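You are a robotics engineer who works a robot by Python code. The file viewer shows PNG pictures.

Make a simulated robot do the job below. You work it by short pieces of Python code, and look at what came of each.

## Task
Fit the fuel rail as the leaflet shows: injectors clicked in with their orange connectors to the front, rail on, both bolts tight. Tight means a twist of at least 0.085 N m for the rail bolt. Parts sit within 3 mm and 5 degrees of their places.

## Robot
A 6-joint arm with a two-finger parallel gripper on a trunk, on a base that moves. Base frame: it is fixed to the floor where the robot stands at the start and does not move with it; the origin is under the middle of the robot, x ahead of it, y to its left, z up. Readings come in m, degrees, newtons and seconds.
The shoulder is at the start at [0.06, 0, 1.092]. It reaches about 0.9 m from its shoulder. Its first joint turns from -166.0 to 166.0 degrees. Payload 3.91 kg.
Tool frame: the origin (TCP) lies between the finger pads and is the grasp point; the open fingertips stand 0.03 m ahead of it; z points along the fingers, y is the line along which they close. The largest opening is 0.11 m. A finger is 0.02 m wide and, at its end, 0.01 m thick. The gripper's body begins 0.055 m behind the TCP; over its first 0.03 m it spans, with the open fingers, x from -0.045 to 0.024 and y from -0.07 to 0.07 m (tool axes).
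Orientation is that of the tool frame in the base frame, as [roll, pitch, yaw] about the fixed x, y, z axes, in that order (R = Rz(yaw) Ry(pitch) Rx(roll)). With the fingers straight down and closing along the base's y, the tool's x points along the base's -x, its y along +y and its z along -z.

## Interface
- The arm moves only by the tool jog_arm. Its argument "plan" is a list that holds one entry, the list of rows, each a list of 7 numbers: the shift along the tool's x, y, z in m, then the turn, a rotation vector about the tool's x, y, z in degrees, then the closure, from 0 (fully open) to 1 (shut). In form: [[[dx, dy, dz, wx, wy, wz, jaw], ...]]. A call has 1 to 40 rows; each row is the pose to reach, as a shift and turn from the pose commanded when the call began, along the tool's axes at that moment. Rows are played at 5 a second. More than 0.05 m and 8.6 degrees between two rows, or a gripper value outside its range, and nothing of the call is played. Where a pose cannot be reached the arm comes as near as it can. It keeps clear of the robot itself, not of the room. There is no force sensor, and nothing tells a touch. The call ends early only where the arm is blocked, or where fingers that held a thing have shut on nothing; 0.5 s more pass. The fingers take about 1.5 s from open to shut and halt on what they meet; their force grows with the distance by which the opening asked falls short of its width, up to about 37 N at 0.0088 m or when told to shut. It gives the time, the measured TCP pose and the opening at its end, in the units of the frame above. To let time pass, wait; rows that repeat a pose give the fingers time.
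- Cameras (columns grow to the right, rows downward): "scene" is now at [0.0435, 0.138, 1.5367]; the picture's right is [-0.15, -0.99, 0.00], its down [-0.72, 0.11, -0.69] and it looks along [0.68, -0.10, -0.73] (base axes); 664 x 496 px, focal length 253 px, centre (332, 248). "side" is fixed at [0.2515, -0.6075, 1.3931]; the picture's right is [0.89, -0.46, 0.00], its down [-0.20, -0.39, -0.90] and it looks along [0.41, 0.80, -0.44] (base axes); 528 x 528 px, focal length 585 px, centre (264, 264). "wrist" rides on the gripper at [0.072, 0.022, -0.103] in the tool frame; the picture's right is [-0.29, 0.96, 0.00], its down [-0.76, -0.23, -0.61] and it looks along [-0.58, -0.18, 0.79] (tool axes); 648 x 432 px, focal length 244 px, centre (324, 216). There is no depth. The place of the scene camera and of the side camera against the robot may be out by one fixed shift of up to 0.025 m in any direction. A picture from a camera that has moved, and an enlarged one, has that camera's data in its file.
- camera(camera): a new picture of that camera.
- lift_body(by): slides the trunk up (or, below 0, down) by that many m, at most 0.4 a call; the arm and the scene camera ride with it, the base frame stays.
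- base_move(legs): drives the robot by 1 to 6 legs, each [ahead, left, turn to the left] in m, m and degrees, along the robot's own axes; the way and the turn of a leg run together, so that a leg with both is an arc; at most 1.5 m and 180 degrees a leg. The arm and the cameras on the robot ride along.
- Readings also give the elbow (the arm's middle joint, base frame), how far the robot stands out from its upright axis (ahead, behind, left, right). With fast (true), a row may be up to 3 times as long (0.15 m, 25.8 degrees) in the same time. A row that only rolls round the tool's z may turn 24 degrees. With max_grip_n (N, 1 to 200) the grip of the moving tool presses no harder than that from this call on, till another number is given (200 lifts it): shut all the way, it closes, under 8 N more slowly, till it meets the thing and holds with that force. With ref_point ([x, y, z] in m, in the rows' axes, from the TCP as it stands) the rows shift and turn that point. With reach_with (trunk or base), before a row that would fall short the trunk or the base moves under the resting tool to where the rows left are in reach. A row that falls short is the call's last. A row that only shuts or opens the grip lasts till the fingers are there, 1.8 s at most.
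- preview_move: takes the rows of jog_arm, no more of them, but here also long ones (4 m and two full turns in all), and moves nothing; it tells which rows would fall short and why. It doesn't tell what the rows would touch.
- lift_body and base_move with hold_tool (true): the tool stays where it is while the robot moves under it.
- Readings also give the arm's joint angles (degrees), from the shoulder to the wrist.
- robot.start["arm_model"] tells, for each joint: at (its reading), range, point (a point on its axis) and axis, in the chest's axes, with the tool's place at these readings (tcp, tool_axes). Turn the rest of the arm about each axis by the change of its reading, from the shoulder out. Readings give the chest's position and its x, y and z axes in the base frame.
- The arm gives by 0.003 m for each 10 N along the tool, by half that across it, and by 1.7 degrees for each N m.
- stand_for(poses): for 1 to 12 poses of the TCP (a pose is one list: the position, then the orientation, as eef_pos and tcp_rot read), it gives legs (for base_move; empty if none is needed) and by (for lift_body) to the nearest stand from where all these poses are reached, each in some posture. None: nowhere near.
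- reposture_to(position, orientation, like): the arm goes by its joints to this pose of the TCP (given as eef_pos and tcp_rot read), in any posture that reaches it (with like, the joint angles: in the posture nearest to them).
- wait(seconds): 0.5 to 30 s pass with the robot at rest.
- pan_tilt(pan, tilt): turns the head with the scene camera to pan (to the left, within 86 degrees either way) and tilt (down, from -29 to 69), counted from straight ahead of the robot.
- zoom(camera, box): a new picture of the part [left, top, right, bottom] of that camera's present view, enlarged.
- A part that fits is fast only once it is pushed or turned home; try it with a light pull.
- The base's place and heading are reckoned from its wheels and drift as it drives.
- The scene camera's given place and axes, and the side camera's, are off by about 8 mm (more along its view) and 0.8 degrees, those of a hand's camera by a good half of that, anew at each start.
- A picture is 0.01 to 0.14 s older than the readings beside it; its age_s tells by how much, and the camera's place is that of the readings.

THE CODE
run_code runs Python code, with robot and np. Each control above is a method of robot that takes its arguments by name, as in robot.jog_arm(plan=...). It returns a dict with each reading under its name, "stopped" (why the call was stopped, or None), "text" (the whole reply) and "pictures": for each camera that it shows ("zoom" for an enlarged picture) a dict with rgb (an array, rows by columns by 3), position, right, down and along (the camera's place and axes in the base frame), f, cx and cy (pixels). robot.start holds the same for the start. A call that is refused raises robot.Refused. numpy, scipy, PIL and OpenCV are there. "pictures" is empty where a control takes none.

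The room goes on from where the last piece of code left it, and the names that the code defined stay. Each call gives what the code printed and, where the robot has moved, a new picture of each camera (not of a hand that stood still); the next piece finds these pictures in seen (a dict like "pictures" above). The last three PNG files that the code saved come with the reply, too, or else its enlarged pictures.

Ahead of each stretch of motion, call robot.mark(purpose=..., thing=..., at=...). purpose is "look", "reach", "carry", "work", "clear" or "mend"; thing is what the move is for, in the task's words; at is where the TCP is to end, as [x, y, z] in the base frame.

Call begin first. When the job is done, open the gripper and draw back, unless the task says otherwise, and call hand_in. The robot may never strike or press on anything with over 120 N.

Request:
begin()

```text
The code runs in /workdir/runs/start0.
t: 0.0
eef_pos: [0.3903, -0.0742, 1.1698]
tcp_rot: [-180.0, 0.1, 180.0]
width: 0.1096
joint angles: [12.6, 6.5, 0.0, 92.3, 0.0, 81.2, -12.6]
elbow: [0.0717, -0.0019, 1.4582]
trunk travel left (down, up): [-0.532, 0.058]
robot x, y, heading: [0.0042, 0.0035, -0.2]
stands out: [0.437, 0.296, 0.296, 0.296]
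chest position: [-0.0002, 0.001, 1.092]
chest axes: [[1.0, 0.0, -0.0003], [0.0, 1.0, -0.0003], [0.0003, 0.0003, 1.0]]
head pan, tilt: [-8.4, 46.7]
at 0 s; pictures: scene, wrist, side
```

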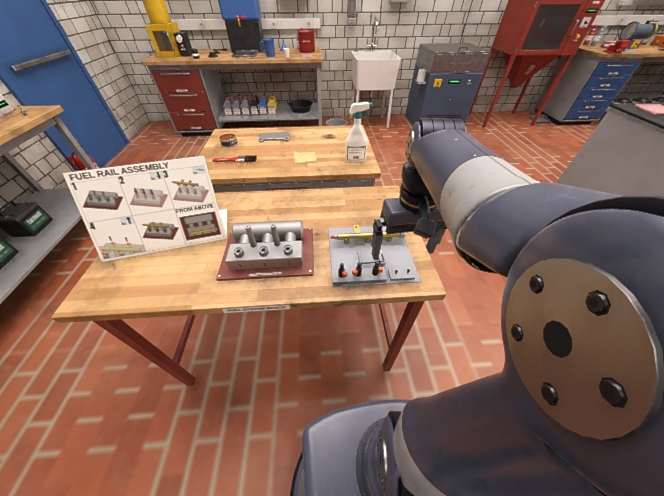

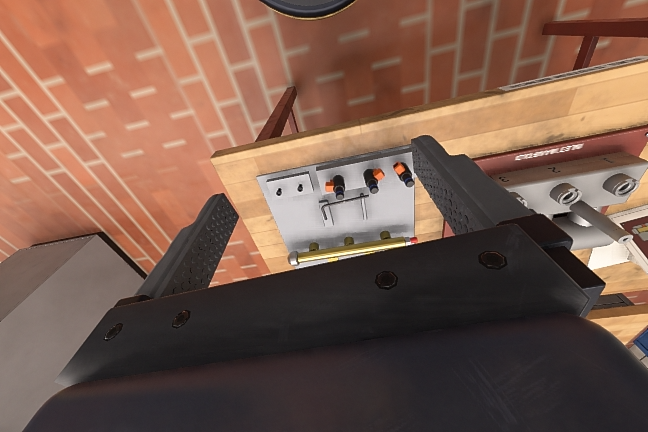

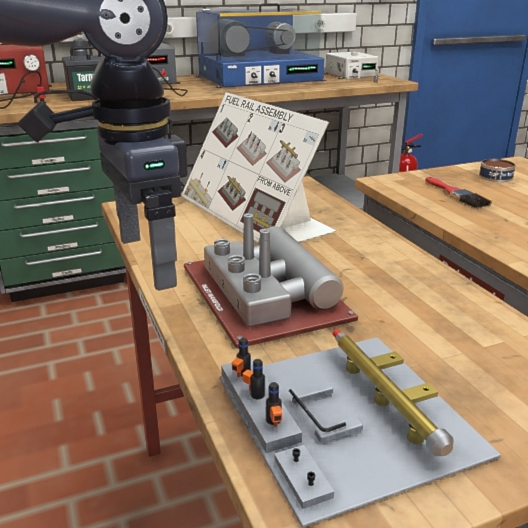

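```python
from PIL import Image
import json
def sv(p,name):
    Image.fromarray(np.asarray(p['rgb']).astype(np.uint8)).save(name)
print({k:v for k,v in robot.start.items() if k not in('pictures','text')})
r=robot.zoom(camera='scene',box=[55,145,235,270]); z=r['pictures']['zoom']; print(z['rgb'].shape); sv(z,'a.png')
r=robot.zoom(camera='side',box=[175,85,335,245]); z=r['pictures']['zoom']; sv(z,'b.png')
r=robot.zoom(camera='scene',box=[205,190,435,310]); z=r['pictures']['zoom']; sv(z,'c.png')
print(r['text'])
```

```text
{'stopped': None, 't': 0.0, 'eef_pos': [0.3903, -0.0742, 1.1698], 'tcp_rot': [-180.0, 0.1, 180.0], 'width': 0.1096, 'joint angles': [12.6, 6.5, 0.0, 92.3, 0.0, 81.2, -12.6], 'elbow': [0.0717, -0.0019, 1.4582], 'trunk travel left (down, up)': [-0.532, 0.058], 'robot x, y, heading': [0.0042, 0.0035, -0.2], 'stands out': [0.437, 0.296, 0.296, 0.296], 'chest position': [-0.0002, 0.001, 1.092], 'chest axes': [[1.0, 0.0, -0.0003], [0.0, 1.0, -0.0003], [0.0003, 0.0003, 1.0]], 'head pan, tilt': [-8.4, 46.7], 'arm_model': {'at': [12.63, 6.47, 0.0, 92.29, 0.0, 81.24, -12.63], 'range': [[-164.0, 164.0], [-84.0, 118.0], [0.0, 0.0], [2.0, 152.0], [-164.0, 164.0], [-115.0, 115.0], [-172.0, 172.0]], 'point': [[0.0598, -0.0003, -0.1655], [0.0597, -0.0004, 0.0002], [0.0717, -0.0031, 0.1087], [0.0705, -0.0029, 0.3652], [0.1698, -0.0252, 0.3192], [0.3902, -0.0745, 0.2845], [0.3902, -0.0745, 0.2145]], 'axis': [[0.0003, 0.0003, -1.0], [0.2187, 0.9758, 0.0004], [0.0, 0.0, 0.0], [0.2187, 0.9758, 0.0004], [0.9645, -0.2161, -0.152], [0.2187, 0.9758, 0.0003], [0.0003, 0.0003, -1.0]], 'slides': [False, False, False, False, False, False, False], 'tcp': [0.3902, -0.0745, 0.0795], 'tool_axes': [[-1.0, 0.0001, -0.0003], [0.0001, 1.0, 0.0003], [0.0003, 0.0003, -1.0]]}}
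(496, 664, 3)
2.89 times; it has an f, cx and cy of its own
at 0 s; pictures: a.png, b.png, c.png
```

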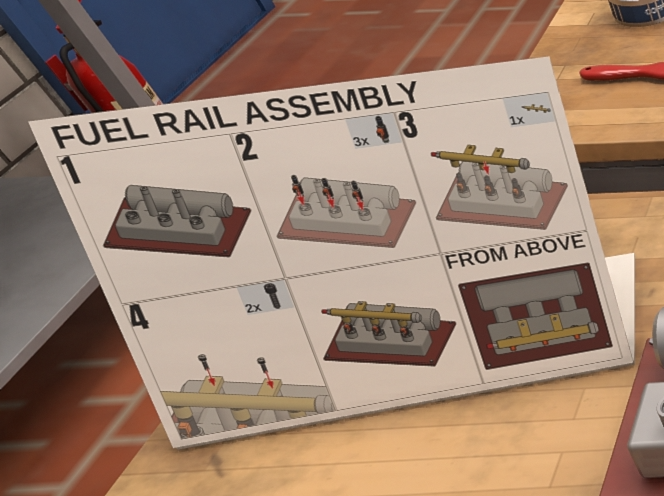

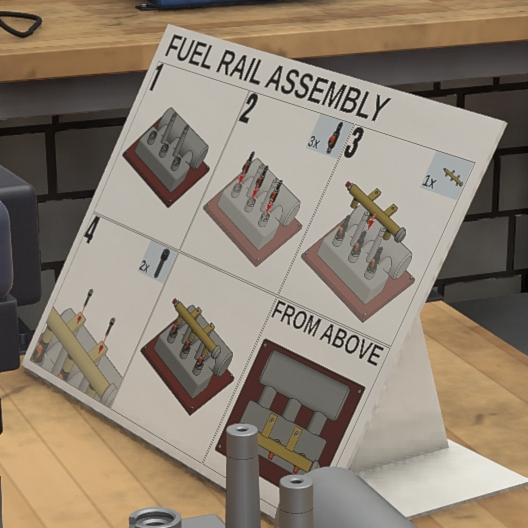

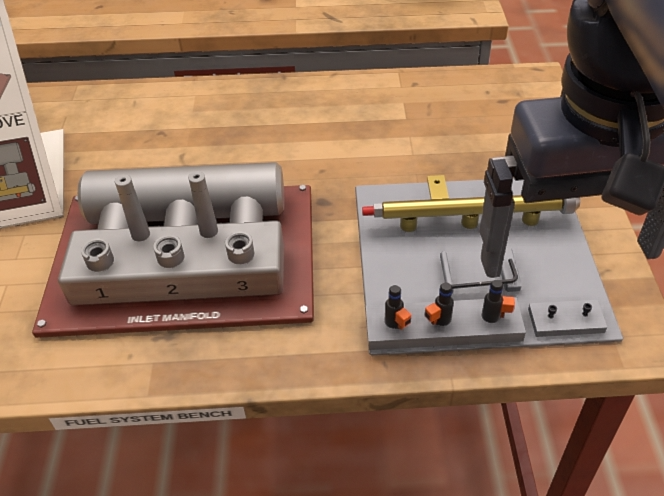

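```python
def zm(cam,box,name=None):
    r=robot.zoom(camera=cam,box=box); z=r['pictures']['zoom']
    if name: sv(z,name)
    return z
zm('scene',[118,162,218,222],'a.png')
zm('scene',[135,203,225,256],'b.png')
zm('scene',[85,215,155,268],'c.png');
```

```text
at 0 s; pictures: a.png, b.png, c.png
```

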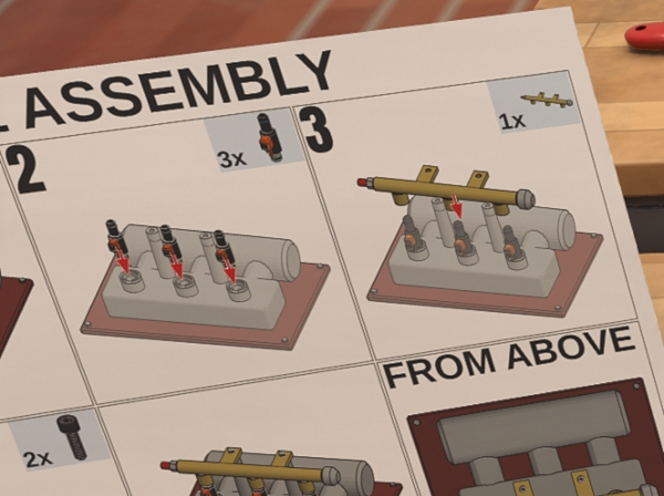

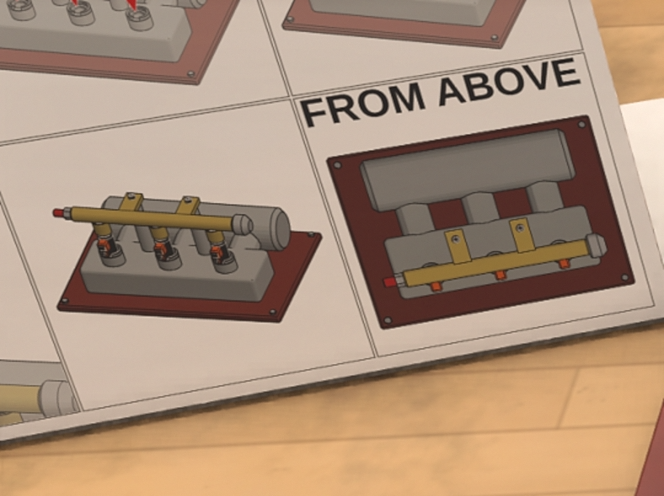

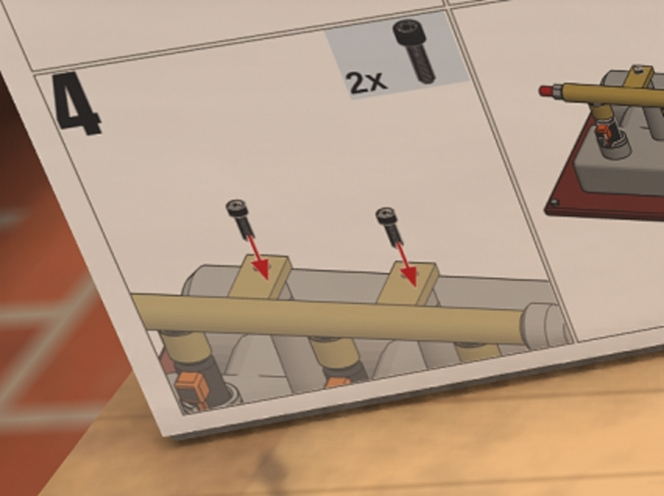

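```python
S1=zm('side',[195,205,305,315],'a.png')
S2=zm('side',[215,330,315,430],'b.png')
S3=zm('side',[270,380,380,490],'c.png');
```

```text
at 0 s; pictures: a.png, b.png, c.png
```

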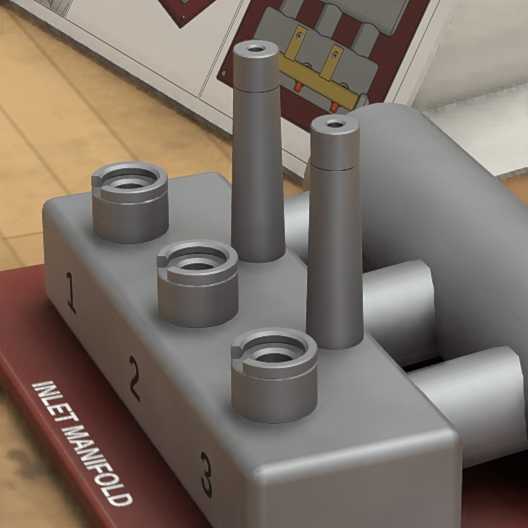

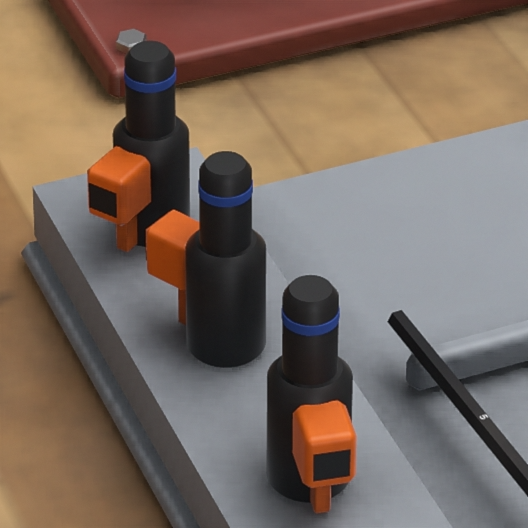

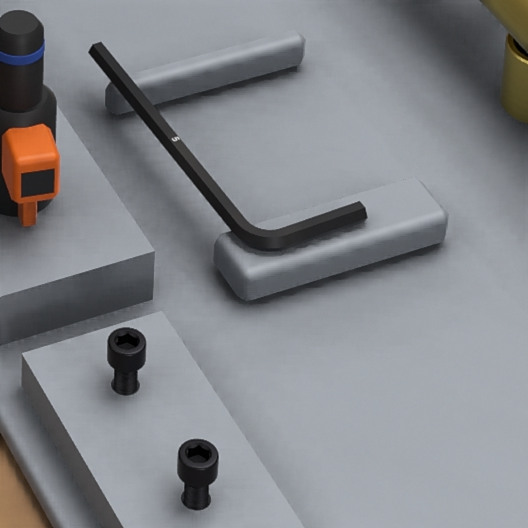

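```python
S4=zm('side',[320,320,470,470],'a.png')
W1=zm('wrist',[250,140,430,280],'b.png')
W2=zm('wrist',[470,120,648,280],'c.png')
for k in ['position','right','down','along','f','cx','cy']: print(k,W1[k])
print(W1.keys())
```

```text
position [ 0.3194 -0.0529  1.2733]
right [ 2.899e-01  9.570e-01 -1.000e-04]
down [ 0.7599 -0.2301  0.6079]
along [ 0.5818 -0.1763 -0.794 ]
f 752.0
cx 274.6
cy 234.5
dict_keys(['position', 'right', 'down', 'along', 'f', 'cx', 'cy', 'age_s', 'rgb'])
at 0 s; pictures: a.png, b.png, c.png
```

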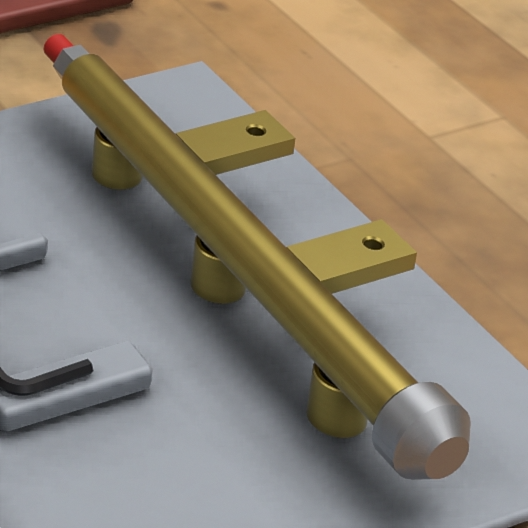

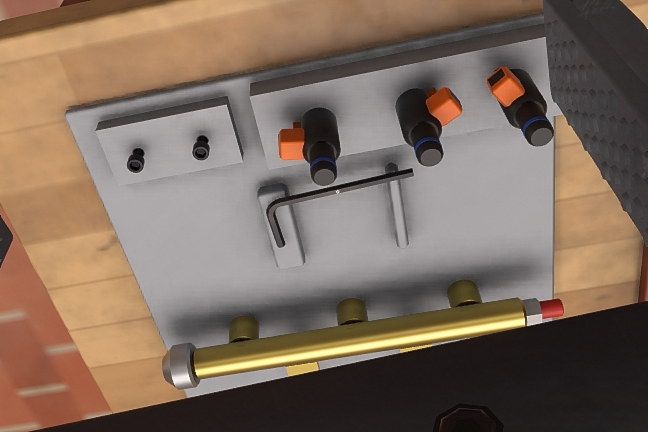

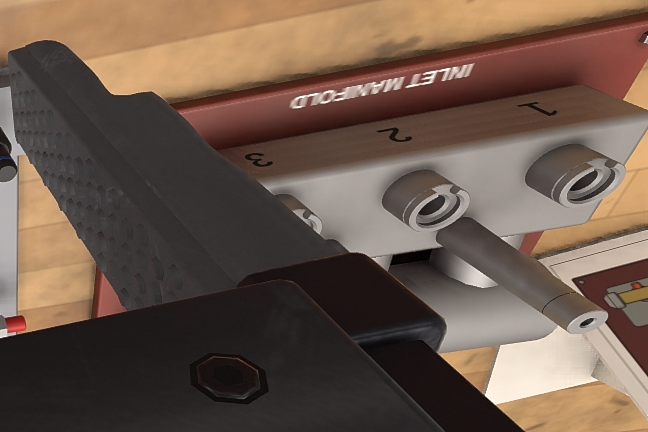

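```python
C1=zm('scene',[212,210,322,292],'a.png')
C2=zm('scene',[322,215,432,297],'b.png')
S5=zm('side',[90,160,230,300],'c.png')
```

```text
at 0 s; pictures: a.png, b.png, c.png
```

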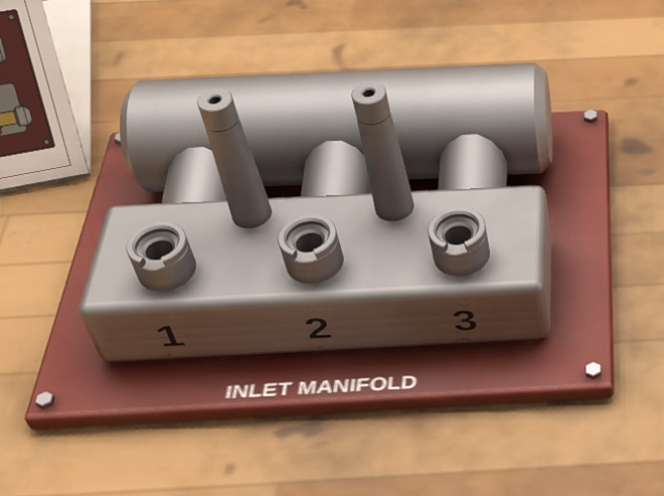

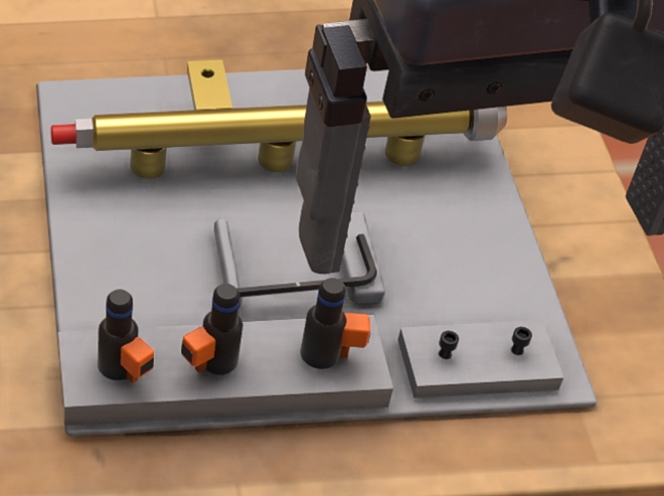

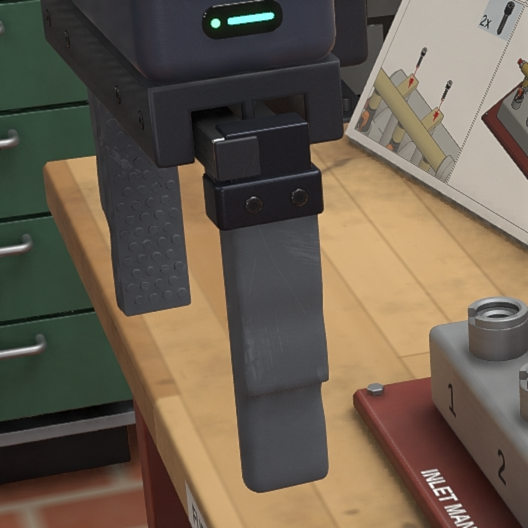

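```python
import cv2
from scipy.spatial.transform import Rotation as Rot
from scipy.optimize import least_squares
np.set_printoptions(precision=4,suppress=True,linewidth=150)
def camR(p):
    M=np.array([p['right'],p['down'],p['along']],float).T
    U,_,Vt=np.linalg.svd(M); return U@Vt
def ray0(p,uv):
    d=camR(p)@np.array([(uv[0]-p['cx'])/p['f'],(uv[1]-p['cy'])/p['f'],1]); return np.array(p['position'],float),d/np.linalg.norm(d)
def tri_rays(rs):
    A=np.zeros((3,3));b=np.zeros(3)
    for o,d in rs:
        M=np.eye(3)-np.outer(d,d);A+=M;b+=M@o
    X=np.linalg.solve(A,b)
    return X,[np.linalg.norm(np.cross(X-o,d))*1000 for o,d in rs]
for P in (S1,S2,S3,S4,S5): P['cam']='side'
for P in (C1,C2): P['cam']='scene'
for P in (W1,W2): P['cam']='wrist'
OBS=[]
def add(p,**k):
    for n,uv in k.items(): OBS.append((p,n,np.array(uv,float)))
add(S2,i1=(149.5,54),i2=(225.5,165),i3=(311,289))
add(C2,i1=(119.5,298),i2=(225,293),i3=(331.5,287),b1=(449,338),b2=(522,334),h1=(207.5,73))
add(W1,i1=(541,135),i2=(431,155),i3=(324,175),b1=(200,152.5),b2=(135,165))
add(S3,b1=(126.5,341),b2=(198,452))
add(S1,p1=(129,177),p2=(197.5,256),p3=(274,345),q1=(256,48),q2=(335,124))
add(C1,p1=(157,245),p2=(308.5,237),p3=(457,231),q1=(215,100),q2=(369,93))
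add(W2,p1=(591,182),p2=(438,206),q1=(587,322))
add(S4,h1=(256,130),h2=(373,243))
for n in sorted(set(o[1] for o in OBS)):
    rs=[ray0(p,uv) for p,m,uv in OBS if m==n]
    if len(rs)>1: X,e=tri_rays(rs); print(n,X,np.round(e,1))
def crops(lst,name,half=30,sc=4,cols=5):
    tiles=[]
    for p,n,uv in lst:
        im=np.asarray(p['rgb']).astype(np.uint8)
        M=np.array([[sc,0,half*sc-uv[0]*sc],[0,sc,half*sc-uv[1]*sc]],float)
        t=cv2.warpAffine(im,M,(2*half*sc,2*half*sc),flags=cv2.INTER_CUBIC)
        t=(255*(t/255.)**0.65).astype(np.uint8)
        c=half*sc
        cv2.line(t,(c-6,c),(c+6,c),(0,255,0),1);cv2.line(t,(c,c-6),(c,c+6),(0,255,0),1)
        cv2.putText(t,p.get('cam','')+' '+n,(3,14),0,0.5,(255,0,255),1)
        tiles.append(t)
    while len(tiles)%cols: tiles.append(tiles[0]*0)
    Image.fromarray(np.vstack([np.hstack(tiles[i:i+cols]) for i in range(0,len(tiles),cols)])).save(name)
crops(OBS[:16],'a.png',cols=4);crops(OBS[16:],'b.png',half=45,sc=3,cols=4)
```

```text
b1 [ 0.5295 -0.1567  0.8789] [9.  9.5 1.8]
b2 [ 0.5253 -0.1969  0.8807] [9.4 9.6 1.5]
h1 [ 0.748  -0.0614  0.8851] [1.2 1.2]
i1 [0.5493 0.0289 0.9209] [2.3 5.9 6.4]
i2 [ 0.5436 -0.0279  0.9223] [2.4 6.9 7.5]
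i3 [ 0.5375 -0.085   0.9249] [2.1 7.9 8.5]
p1 [0.6607 0.3654 0.92  ] [1.5 6.  5.2]
p2 [0.6534 0.2819 0.9207] [1.3 5.6 4.4]
p3 [0.6442 0.2    0.9198] [3.8 3.8]
q1 [0.6989 0.3199 0.988 ] [2.  6.1 7.7]
q2 [0.69   0.2378 0.9846] [2. 2.]
at 0 s; pictures: a.png, b.png
```

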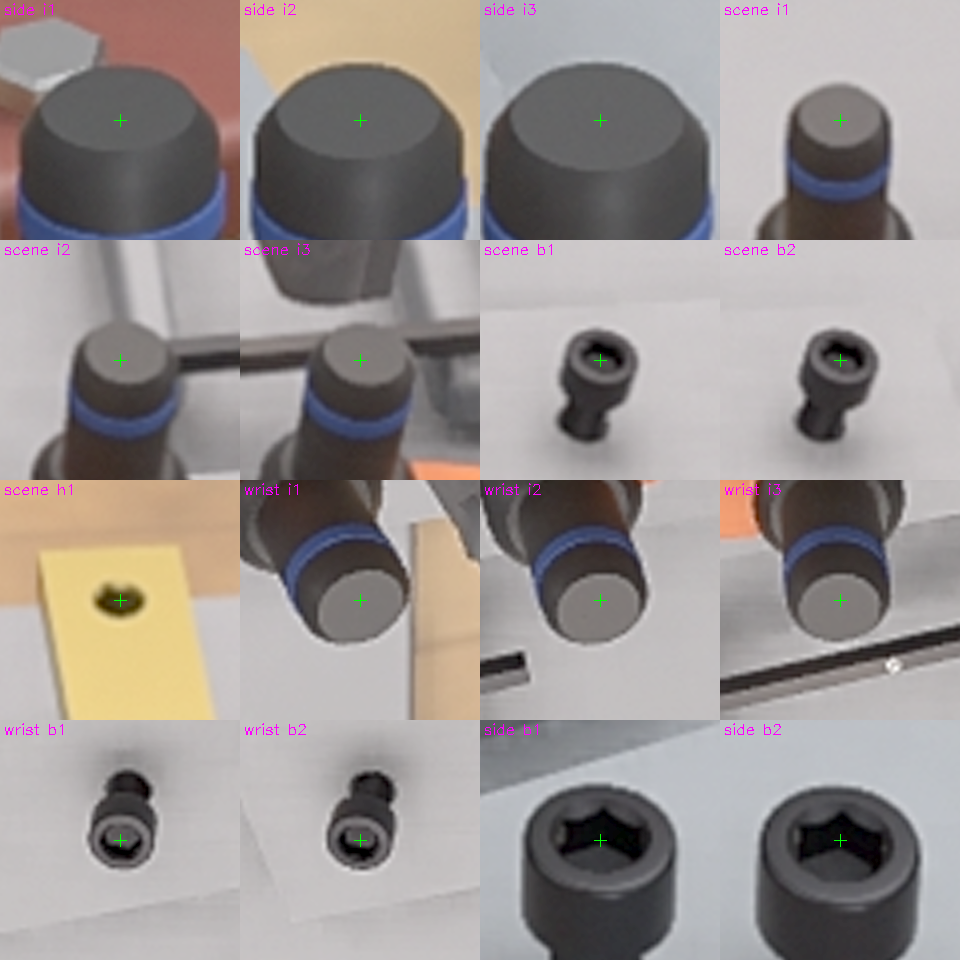

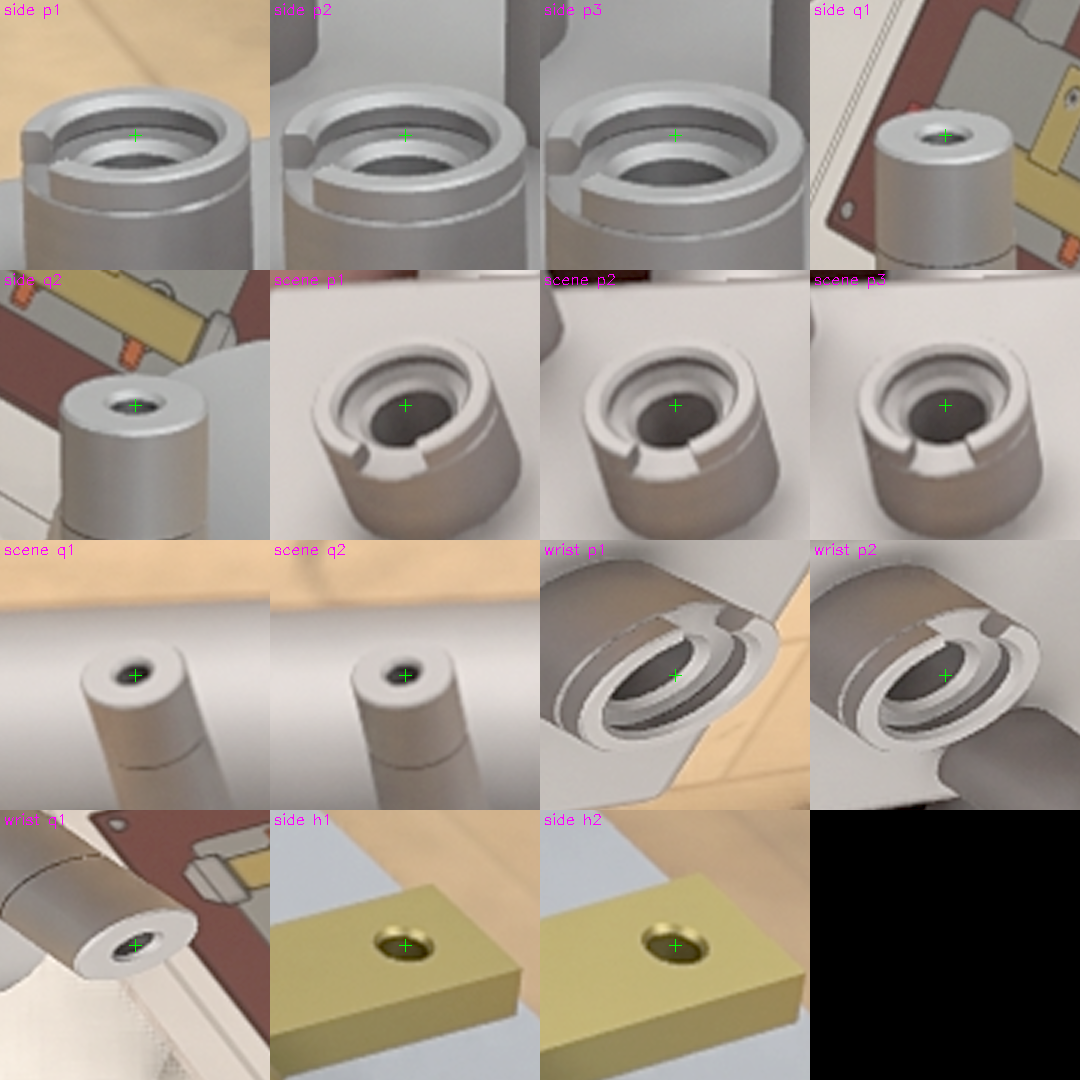

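```python
P0=robot.start['pictures']
for k in P0: P0[k]['cam']=k
def onz(r,z):
    o,d=r; return o+d*(z-o[2])/d[2]
print('corner',tri_rays([ray0(P0['scene'],(444,294)),ray0(P0['wrist'],(211,157))]))
print('tray corner',tri_rays([ray0(P0['side'],(500,457)),ray0(P0['scene'],(404,226))]))
print('tray corner',tri_rays([ray0(P0['side'],(304,525)),ray0(C2,(596,405)),ray0(W1,(66,111))]))
for uv in [(444,294),(250,307),(53,318)]: print(onz(ray0(P0['scene'],uv),0.835))
for uv in [(388,368),(192,383)]: print('foot',onz(ray0(P0['scene'],uv),0.0))
print('leaflet top right',tri_rays([ray0(P0['scene'],(204,156)),ray0(P0['side'],(328,121))]))
print('leaflet top left',tri_rays([ray0(P0['scene'],(63,172)),ray0(P0['side'],(226,92))]))
poses=[[0.66,0.365,0.96,180,0,174],[0.66,0.365,1.05,180,0,174],[0.70,0.32,1.08,180,0,174],[0.70,-0.1,0.9,180,0,174],[0.525,-0.197,0.9,180,0,174],[0.549,0.029,0.92,180,0,225]]
print(robot.stand_for(poses=poses)['text'])
```

```text
corner (array([ 0.4389, -0.2987,  0.8419]), [np.float64(11.067720036321548), np.float64(11.067720036321592)])
tray corner (array([ 0.7572, -0.2614,  0.8576]), [np.float64(2.353342791802877), np.float64(2.353342791802989)])
tray corner (array([ 0.4929, -0.2334,  0.8529]), [np.float64(3.102126320063876), np.float64(9.710858533769047), np.float64(8.880375655383357)])
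[ 0.44  -0.29   0.835]
[0.4839 0.3316 0.835 ]
[0.533  0.9182 0.835 ]
foot [ 0.4859 -0.2551  0.    ]
foot [0.5693 0.846  0.    ]
leaflet top right (array([0.964 , 0.4656, 1.1044]), [np.float64(1.654998849190786), np.float64(1.6549988491912044)])
leaflet top left (array([0.917 , 0.9028, 1.1028]), [np.float64(0.07737865760313165), np.float64(0.07737865760311556)])
legs: [[0.15, 0.15, 0.0]]
by: 0.0
at 0 s; pictures: scene, wrist, side
```

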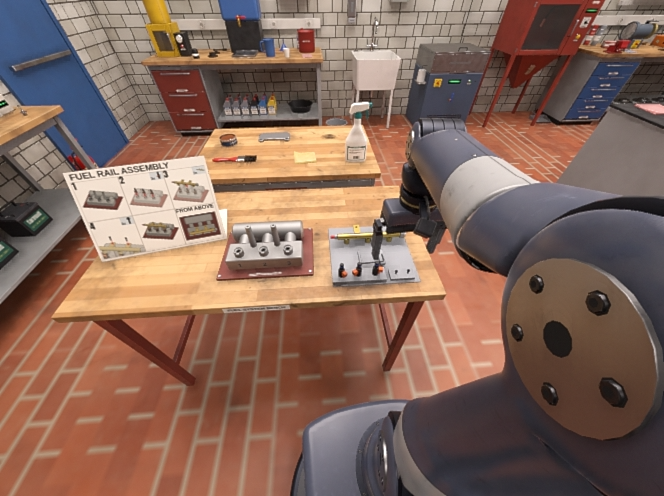

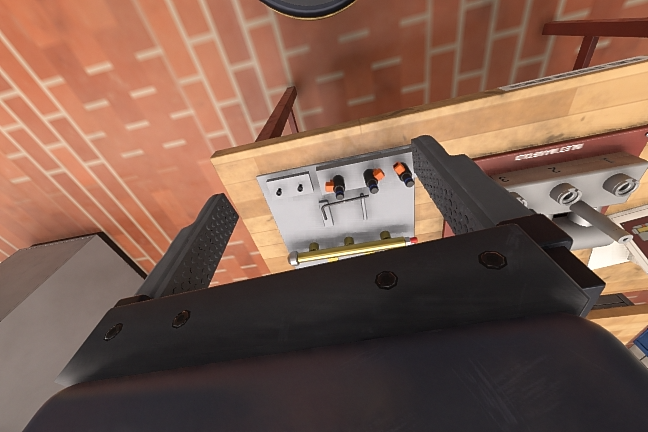

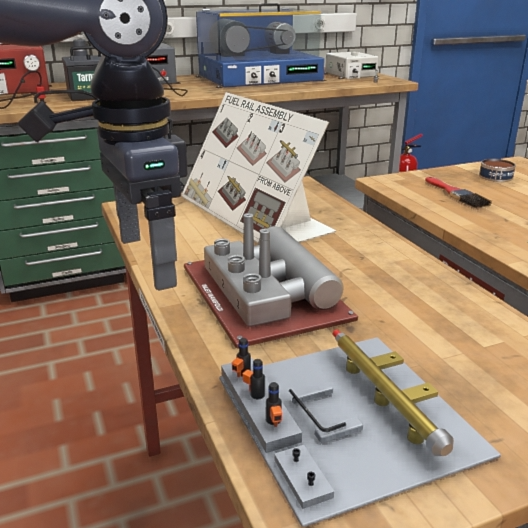

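```python
robot.mark(purpose='reach',thing='injector',at=[0.53,0.066,1.17])
r=robot.base_move(legs=[[0.14,0.14,0]])
print(r['text'])
R1=r
for k,p in r['pictures'].items():
    p['cam']=k; print(k,p['position'],p['right'],p['down'],p['along'])
```

```text
t: 1.6
eef_pos: [0.529, 0.0629, 1.1706]
tcp_rot: [-180.0, 0.1, 179.9]
width: 0.1096
joint angles: [12.7, 6.5, 0.0, 92.2, 0.0, 81.3, -12.6]
elbow: [0.21, 0.1335, 1.4581]
trunk travel left (down, up): [-0.532, 0.058]
robot x, y, heading: [0.1412, 0.137, 0.2]
stands out: [0.436, 0.296, 0.296, 0.296]
chest position: [0.1395, 0.1365, 1.093]
chest axes: [[1.0, -0.0004, 0.0001], [0.0004, 1.0, 0.0], [-0.0001, 0.0, 1.0]]
head pan, tilt: [-8.4, 46.7]
at 2 s; pictures: scene, wrist, side
```

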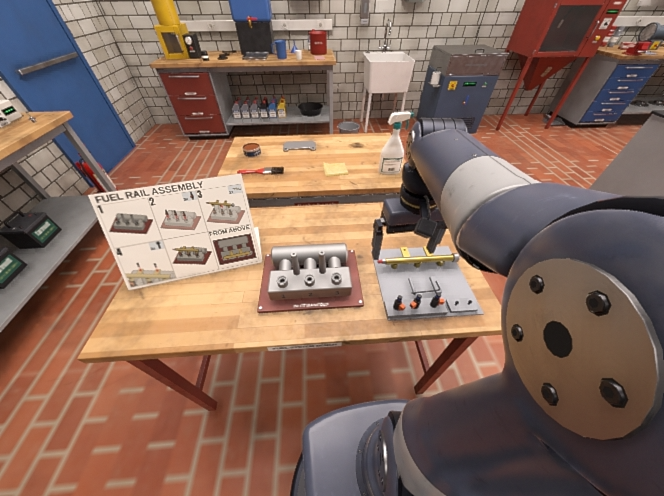

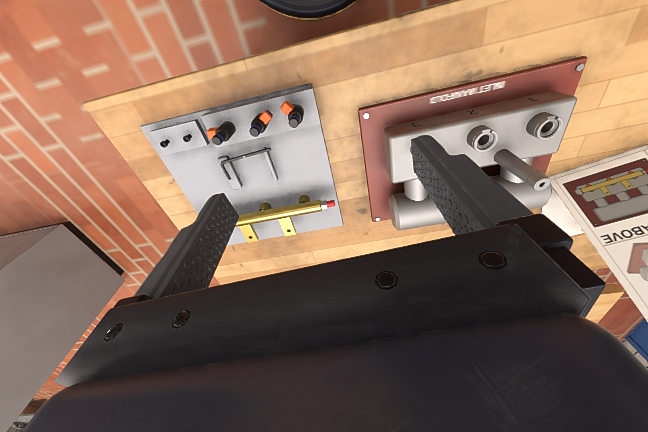

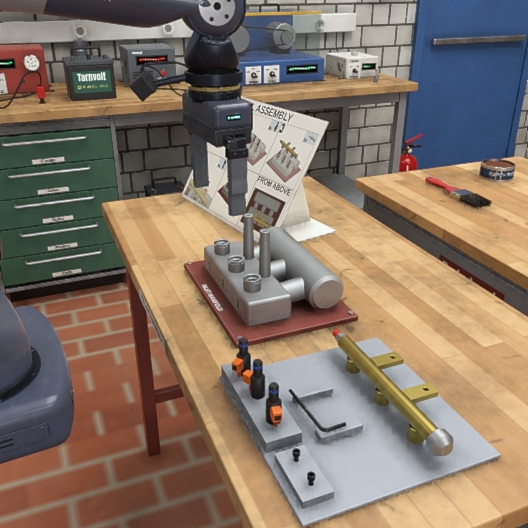

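```python
STOP=[1]
for P in (S1,S2,S3,S4,S5,C1,C2,W1,W2): P['stop']=0
def zm(cam,box,name=None):
    r=robot.zoom(camera=cam,box=[float(b) for b in box]); z=r['pictures']['zoom']; z['cam']=cam; z['stop']=STOP[0]
    if name: sv(z,name)
    return z
W3=zm('wrist',[135,75,345,215],'a.png')
W4=zm('wrist',[355,50,595,230],'b.png')
W5=zm('wrist',[225,175,345,255],'c.png')
for k,p in seen.items(): print(k,p['position'],p['right'],p['down'],p['along'],p['f'],p['cx'],p['cy'])
```

```text
scene [0.1822 0.2743 1.5367] [-0.1473 -0.9891  0.    ] [-0.7199  0.1072 -0.6857] [ 0.6783 -0.101  -0.7278] 252.6 332.0 248.0
wrist [0.4587 0.0841 1.2728] [ 0.29    0.957  -0.0001] [ 0.7602 -0.2303  0.6074] [ 0.5813 -0.1763 -0.7943] 243.7 324.0 216.0
side [ 0.2515 -0.6075  1.3931] [ 0.8878 -0.4602  0.    ] [-0.2044 -0.3943 -0.8959] [ 0.4123  0.7954 -0.4442] 585.2 264.0 264.0
at 2 s; pictures: a.png, b.png, c.png
```

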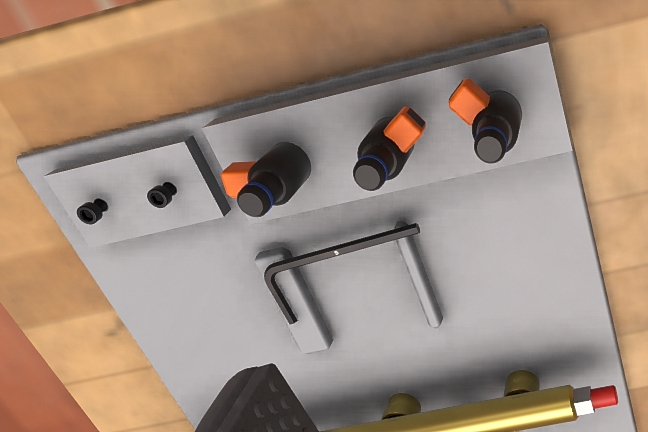

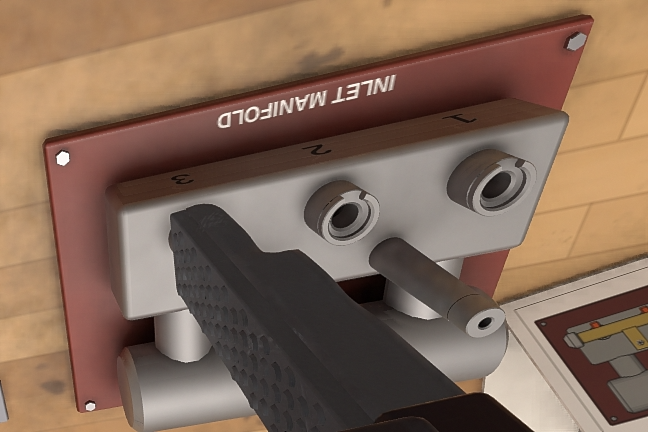

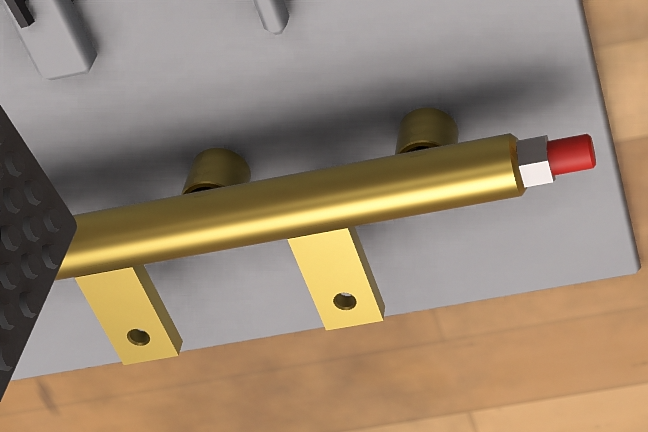

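```python
C3=zm('scene',[255,235,366,318],'a.png')
C4=zm('scene',[372,240,483,323],'b.png')
S6=zm('side',[170,115,275,220],'c.png')
```

```text
at 2 s; pictures: a.png, b.png, c.png
```

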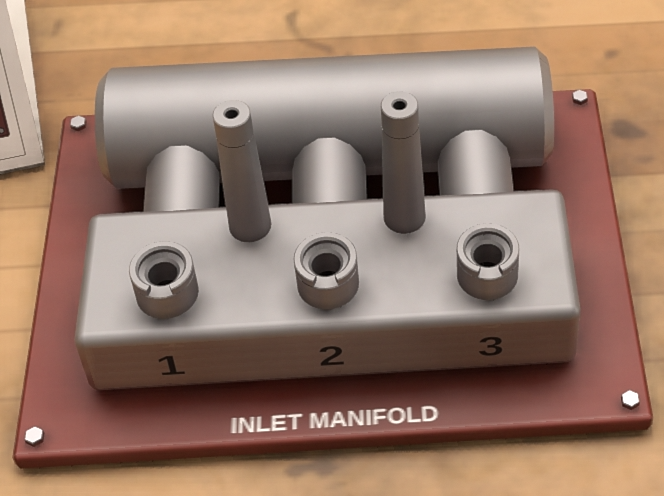

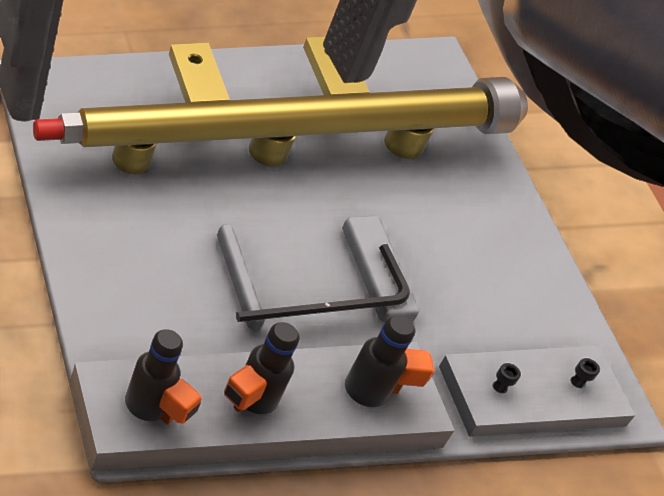

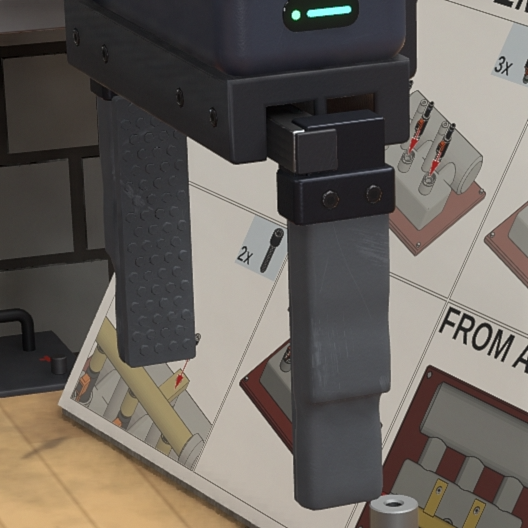

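```python
OBS=[]
add(S2,i1=(149.2,51.3),i2=(225.3,162.7),i3=(310,287.7),m_fr=(131,37))
add(S5,m_fl=(375,388))
add(C2,i1=(119,297),i2=(226.2,291.3),i3=(332.3,285.8),b1=(449,337.5),b2=(522,333.5),h1=(207.3,72.8))
add(W1,i1=(540.8,136.8),i2=(430.3,157),i3=(323.8,176.8),b1=(200.3,152.5),b2=(134.8,165))
add(S3,b1=(126.3,340.5),b2=(197.8,451.7))
add(S1,p1=(129,176),p2=(197.3,255.3),p3=(274,345),q1=(255.5,47.7),q2=(334.7,123.3))
add(C1,p1=(156.7,244),p2=(308.3,236.3),p3=(456.5,230.3),q1=(214.5,99.7),q2=(368.5,92.7),m_fl=(44.5,398.5),m_fr=(593,368.5),m_br=(590,115))
add(W2,p1=(592,183.5),p2=(439.5,208),q1=(586.7,321.7))
add(S4,h1=(255.5,129.3),h2=(373,242.3))
n0=len(OBS)
add(W3,i1=(489,149),i2=(367,177),i3=(252,204),b1=(157,198),b2=(88,213.5))
add(W4,p1=(504,187),p2=(351,217),q1=(486,322),m_fl=(577,41),m_fr=(63,158),m_br=(90,407))
add(W5,h1=(345,301),h2=(139,337))
add(C3,p1=(161,267),p2=(325.5,258),p3=(488,251),q1=(231.5,112.5),q2=(399.5,104),m_fl=(33.5,435),m_fr=(630,398),m_br=(580,95))
add(C4,i1=(167,340),i2=(284.5,333),i3=(401,326),b1=(509.5,372),b2=(588,367),h1=(195,59))
crops(OBS[n0:n0+13],'a.png',half=36,sc=3,cols=5);crops(OBS[n0+13:]+OBS[3:5],'b.png',half=36,sc=3,cols=4)
```

```text
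at 2 s; pictures: a.png, b.png
```

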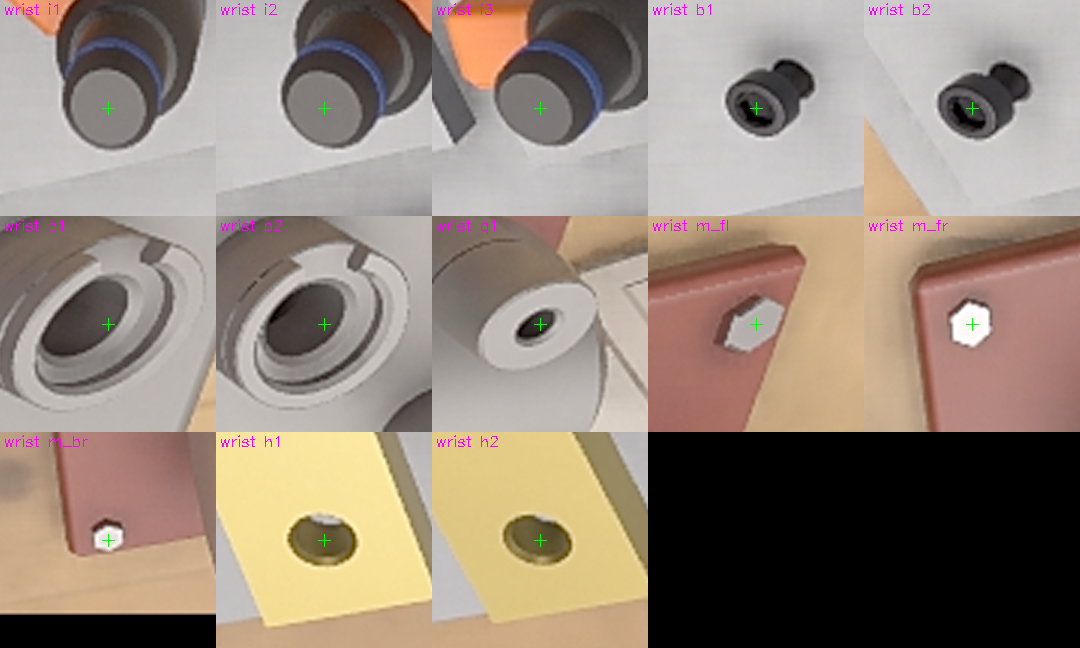

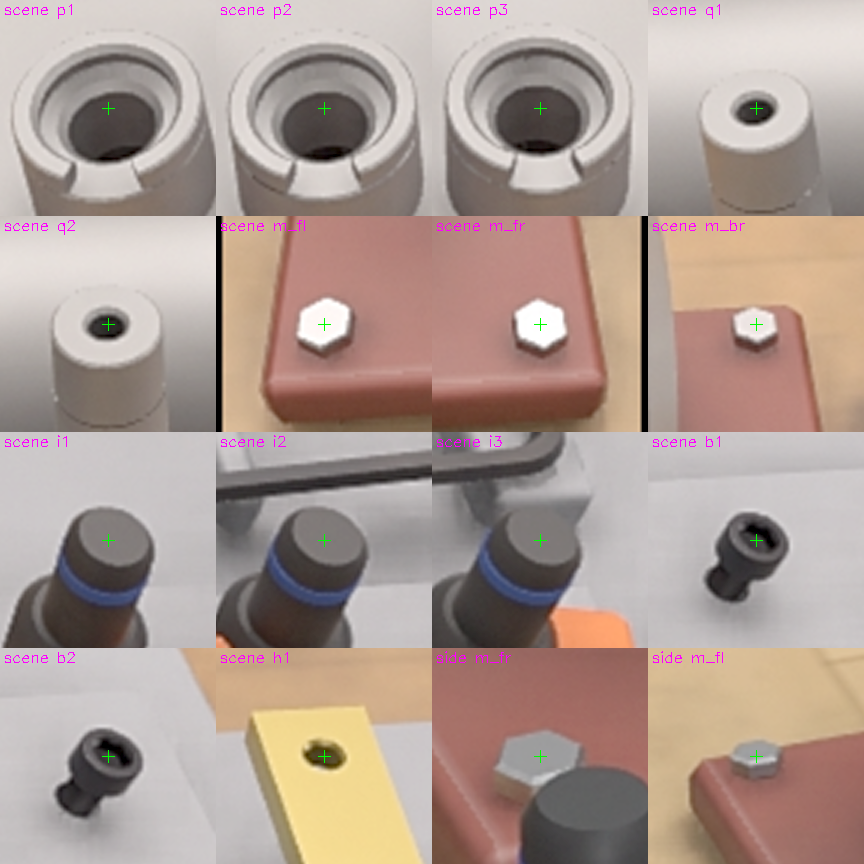

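```python
OBS=OBS[:n0]
OBS[3]=(S2,'m_fr',np.array([130.5,37.3])); OBS[4]=(S5,'m_fl',np.array([374.7,387.3]))
add(W3,i1=(488.7,149.3),i2=(366.3,177.3),i3=(250,205),b1=(156,198),b2=(87,213.5))
add(W4,p1=(504.3,186.7),p2=(351.5,217),q1=(485,322),m_fl=(576.7,40.7),m_fr=(62.3,158),m_br=(90,406.3))
add(W5,h1=(344.3,300.7),h2=(138,336.7))
add(C3,p1=(160.7,266),p2=(325.2,257.3),p3=(487.3,249.3),q1=(231,112.5),q2=(399,104),m_fl=(33.5,435),m_fr=(630,398),m_br=(579.5,95))
add(C4,i1=(167.7,339),i2=(285,332),i3=(401,325),b1=(509.7,371.7),b2=(588.7,366.3),h1=(194.8,58.3))
def proj_pose(o,Rm,p,X):
    c=Rm.T@(X-o); return np.array([p['cx']-0.5+p['f']*c[0]/c[2],p['cy']-0.5+p['f']*c[1]/c[2]])
# nominal wrist mount
MC=np.array([0.0712,0.0215,-0.1028])
Rt0=Rot.from_euler('xyz',[-180,0.03,180],degrees=True).as_matrix()
RC=Rt0.T@camR(W1)
def tool_from_cam(p):
    Rt=camR(p)@RC.T; return np.array(p['position'])-Rt@MC,Rt
TOOLS={0:tool_from_cam(W1),1:tool_from_cam(W3)}
print(TOOLS)
F1=zm('wrist',[395,125,503,197],'a.png')
F2=zm('wrist',[150,180,258,252],'b.png')
for n,P in (('a.png',F1),('b.png',F2)):
    Image.fromarray((255*(np.asarray(P['rgb'])/255.)**0.55).astype(np.uint8)).save(n)
```

```text
{0: (array([ 0.3907, -0.0744,  1.1705]), array([[-1.    ,  0.    ,  0.0005],
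       [-0.    ,  1.    ,  0.    ],
       [-0.0005, -0.    , -1.    ]])), 1: (array([0.5299, 0.0626, 1.17  ]), array([[-1.    ,  0.0001, -0.    ],
       [ 0.0001,  1.    ,  0.0001],
       [ 0.    ,  0.0001, -1.    ]]))}
at 2 s; pictures: a.png, b.png
```

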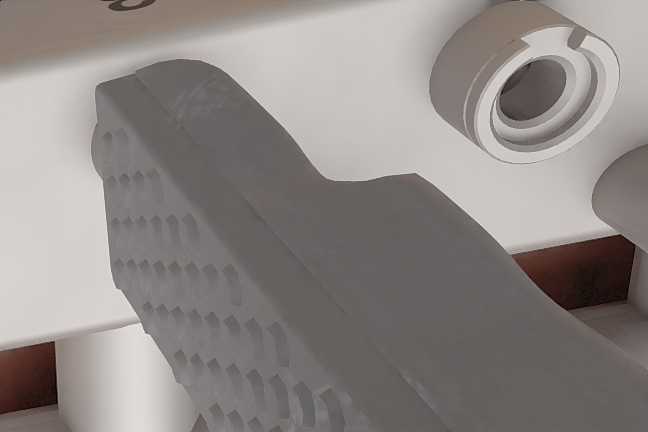

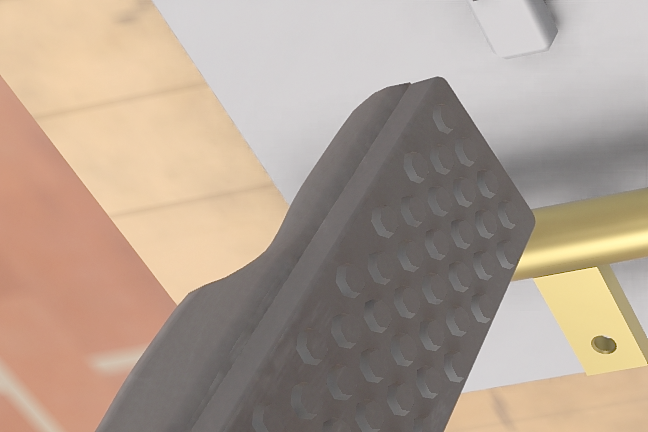

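```python
TOBS=[] # (pic, tool-frame point, uv, sigma_m)
w=0.055
TOBS+=[(F1,(0.01,w,0.03),(95,83),0.0006),(F1,(-0.01,w,0.03),(113,287),0.0006),(F2,(0.01,-w,0.03),(443,74),0.0006),(F2,(-0.01,-w,0.03),(538,219),0.0006),
 (S6,(0,w,0.03),(160,363),0.001),(S5,(0,w,0.03),(157,310),0.001),(S6,(0,-w-0.009,0.03),(343,504),0.001),(S5,(0,-w-0.009,0.03),(290,486),0.001)]
CAL={'wrist':np.zeros(6),'scene':np.zeros(6),'side':np.zeros(6),'odo':np.zeros(3)}
ST={}; LM={}
def rv(v): return Rot.from_rotvec(v).as_matrix()
def odo(o,Rm,stop,cal):
    if stop==0:
        Q=rv([0,0,cal['odo'][2]]); return Q@o+np.r_[cal['odo'][:2],0],Q@Rm
    return o,Rm
def toolpose(stop,cal=None,st=None):
    cal=cal or CAL; st=ST if st is None else st
    t,Rt=TOOLS[stop]; t,Rt=odo(t,Rt,stop,cal); e=st.get(stop,np.zeros(6))
    return t+e[:3],rv(e[3:])@Rt
def campose(p,cal=None,st=None):
    cal=cal or CAL
    if p['cam']=='wrist':
        t,Rt=toolpose(p['stop'],cal,st); o=t+Rt@MC; Rm=Rt@RC
    else:
        o=np.array(p['position'],float); Rm=camR(p)
        if p['cam']=='scene': o,Rm=odo(o,Rm,p['stop'],cal)
    e=cal[p['cam']]
    return o+Rm@e[:3],Rm@rv(e[3:])
def proj(p,X):
    o,Rm=campose(p); return proj_pose(o,Rm,p,np.array(X,float))
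def ray(p,uv):
    o,Rm=campose(p); d=Rm@np.array([(uv[0]-p['cx']+0.5)/p['f'],(uv[1]-p['cy']+0.5)/p['f'],1]); return o,d/np.linalg.norm(d)
SAMEZ=[['i1','i2','i3'],['b1','b2'],['p1','p2','p3'],['q1','q2'],['h1','h2'],['m_fl','m_fr','m_br']]
SIGST=[0.0004,np.radians(0.06)]
def BA(verbose=True):
    names=sorted(set(o[1] for o in OBS)); stops=sorted(set(o[0]['stop'] for o in OBS if o[0]['cam']=='wrist')|set(o[0]['stop'] for o in TOBS))
    for n in names:
        if n not in LM: LM[n]=tri_rays([ray(p,uv) for p,m,uv in OBS if m==n])[0]
    x0=np.r_[CAL['wrist'],CAL['scene'],CAL['side'],CAL['odo'],np.concatenate([ST.get(s,np.zeros(6)) for s in stops]),np.concatenate([LM[n] for n in names])]
    def un(x):
        cal={'wrist':x[:6],'scene':x[6:12],'side':x[12:18],'odo':x[18:21]};k=21
        st={s:x[k+6*i:k+6*i+6] for i,s in enumerate(stops)};k+=6*len(stops)
        return cal,st,{n:x[k+3*i:k+3*i+3] for i,n in enumerate(names)}
    def f(x):
        cal,st,lm=un(x);res=[];cache={}
        def cp(p):
            k=(p['cam'],p['stop'])
            if k not in cache: cache[k]=campose(p,cal,st)
            return cache[k]
        for p,n,uv in OBS:
            o,Rm=cp(p); s=np.hypot(0.6,0.00008*p['f']/np.linalg.norm(LM[n]-o)); res+=list((proj_pose(o,Rm,p,lm[n])-uv)/s)
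        for p,X,uv,sg in TOBS:
            o,Rm=cp(p); t,Rt=toolpose(p['stop'],cal,st); Xw=t+Rt@np.array(X)
            res+=list((proj_pose(o,Rm,p,Xw)-uv)/(sg*p['f']/np.linalg.norm(Xw-o)))
        res+=list(cal['wrist']/np.r_[[0.003]*3,[0.006]*3])+list(cal['scene']/np.r_[[0.015]*3,[0.012]*3])+list(cal['side']/np.r_[[0.015]*3,[0.012]*3])+list(cal['odo']/[0.003,0.003,0.005])
        for s in stops: res+=list(st[s]/np.r_[[SIGST[0]]*3,[SIGST[1]]*3])
        for g in SAMEZ:
            for a in g[1:]: res.append((lm[a][2]-lm[g[0]][2])/0.0001)
        res+=list((lm['p1']+lm['p3']-2*lm['p2'])/0.0001)+list((lm['p1']-lm['p2']-lm['q1']+lm['q2'])/0.0001)
        return np.array(res)
    s=least_squares(f,x0,x_scale=0.001,method='lm')
    cal,st,lm=un(s.x);CAL.update(cal);ST.update(st);LM.update(lm)
    sd=np.sqrt(np.diag(np.linalg.inv(s.jac.T@s.jac)));c2,s2,l2=un(sd)
    if verbose:
        print('rms',np.sqrt(np.mean(s.fun**2)))
        for k in cal: print(k,np.round(cal[k]*1000,1),'+-',np.round(c2[k]*1000,1))
        for k in st: print('stop',k,np.round(st[k]*1000,2))
        for n in names: print(n,lm[n],np.round(l2[n]*1000,1))
        e=s.fun[:2*len(OBS)].reshape(-1,2)
        for o,ee in zip(OBS,e):
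            if np.linalg.norm(ee)>2.5: print('big',o[0]['cam'],o[0]['stop'],o[1],ee)
        print('tobs',np.round(s.fun[2*len(OBS):2*len(OBS)+2*len(TOBS)],1))
BA()
```

```text
rms 0.741804370683312
wrist [ 3.9 -1.9  8.  -0.5  3.7  5. ] +- [0.4 0.5 0.6 3.1 2.3 2.7]
scene [ 12.7 -13.4  11.4  -0.1  -4.4   1.1] +- [1.9 1.8 2.7 2.9 2.7 2.5]
side [ 4.9 -9.6 -4.3  1.  -7.4 -4.7] +- [2.6 1.2 4.5 1.6 3.2 3.1]
odo [ 1.5 -1.7 -0.4] +- [0.9 1.  0.7]
stop 0 [ 0.17  0.48 -0.37  0.51 -0.08  0.71]
stop 1 [-0.18 -0.47  0.36 -0.37  0.02 -0.87]
b1 [ 0.5302 -0.1557  0.8925] [1.1 1.3 1.9]
b2 [ 0.5272 -0.195   0.8925] [1.1 1.5 1.9]
h1 [ 0.7411 -0.068   0.9061] [1.6 1.2 2. ]
h2 [ 0.7348 -0.1471  0.9061] [1.7 1.5 2. ]
i1 [0.5444 0.0221 0.9413] [0.7 0.6 1.5]
i2 [ 0.54   -0.0324  0.9413] [0.8 0.7 1.5]
i3 [ 0.5357 -0.0866  0.9413] [0.8 1.  1.5]
m_br [0.7888 0.1034 0.8769] [2.  1.1 2. ]
m_fl [0.6059 0.414  0.8769] [1.6 2.1 2. ]
m_fr [0.5827 0.1195 0.8769] [1.  0.7 2. ]
p1 [0.6485 0.3418 0.9438] [1.4 1.7 1.6]
p2 [0.6422 0.2628 0.9438] [1.3 1.3 1.6]
p3 [0.6359 0.1838 0.9438] [1.1 0.9 1.6]
q1 [0.6852 0.299  1.0074] [1.5 1.5 1.4]
q2 [0.6789 0.22   1.0074] [1.3 1.1 1.4]
big side 0 p3 [-2.4454  1.9636]
big scene 0 p3 [-0.0925 -3.07  ]
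big wrist 1 p2 [-1.8393  1.9568]
tobs [-0.3  0.1 -0.4 -0.9  0.1 -0.4  0.8  0.7  0.9 -0.2  0.1 -0.2  0.2  0.3 -0.5 -0.3]
at 2 s; pictures: none, as the robot has not moved
```

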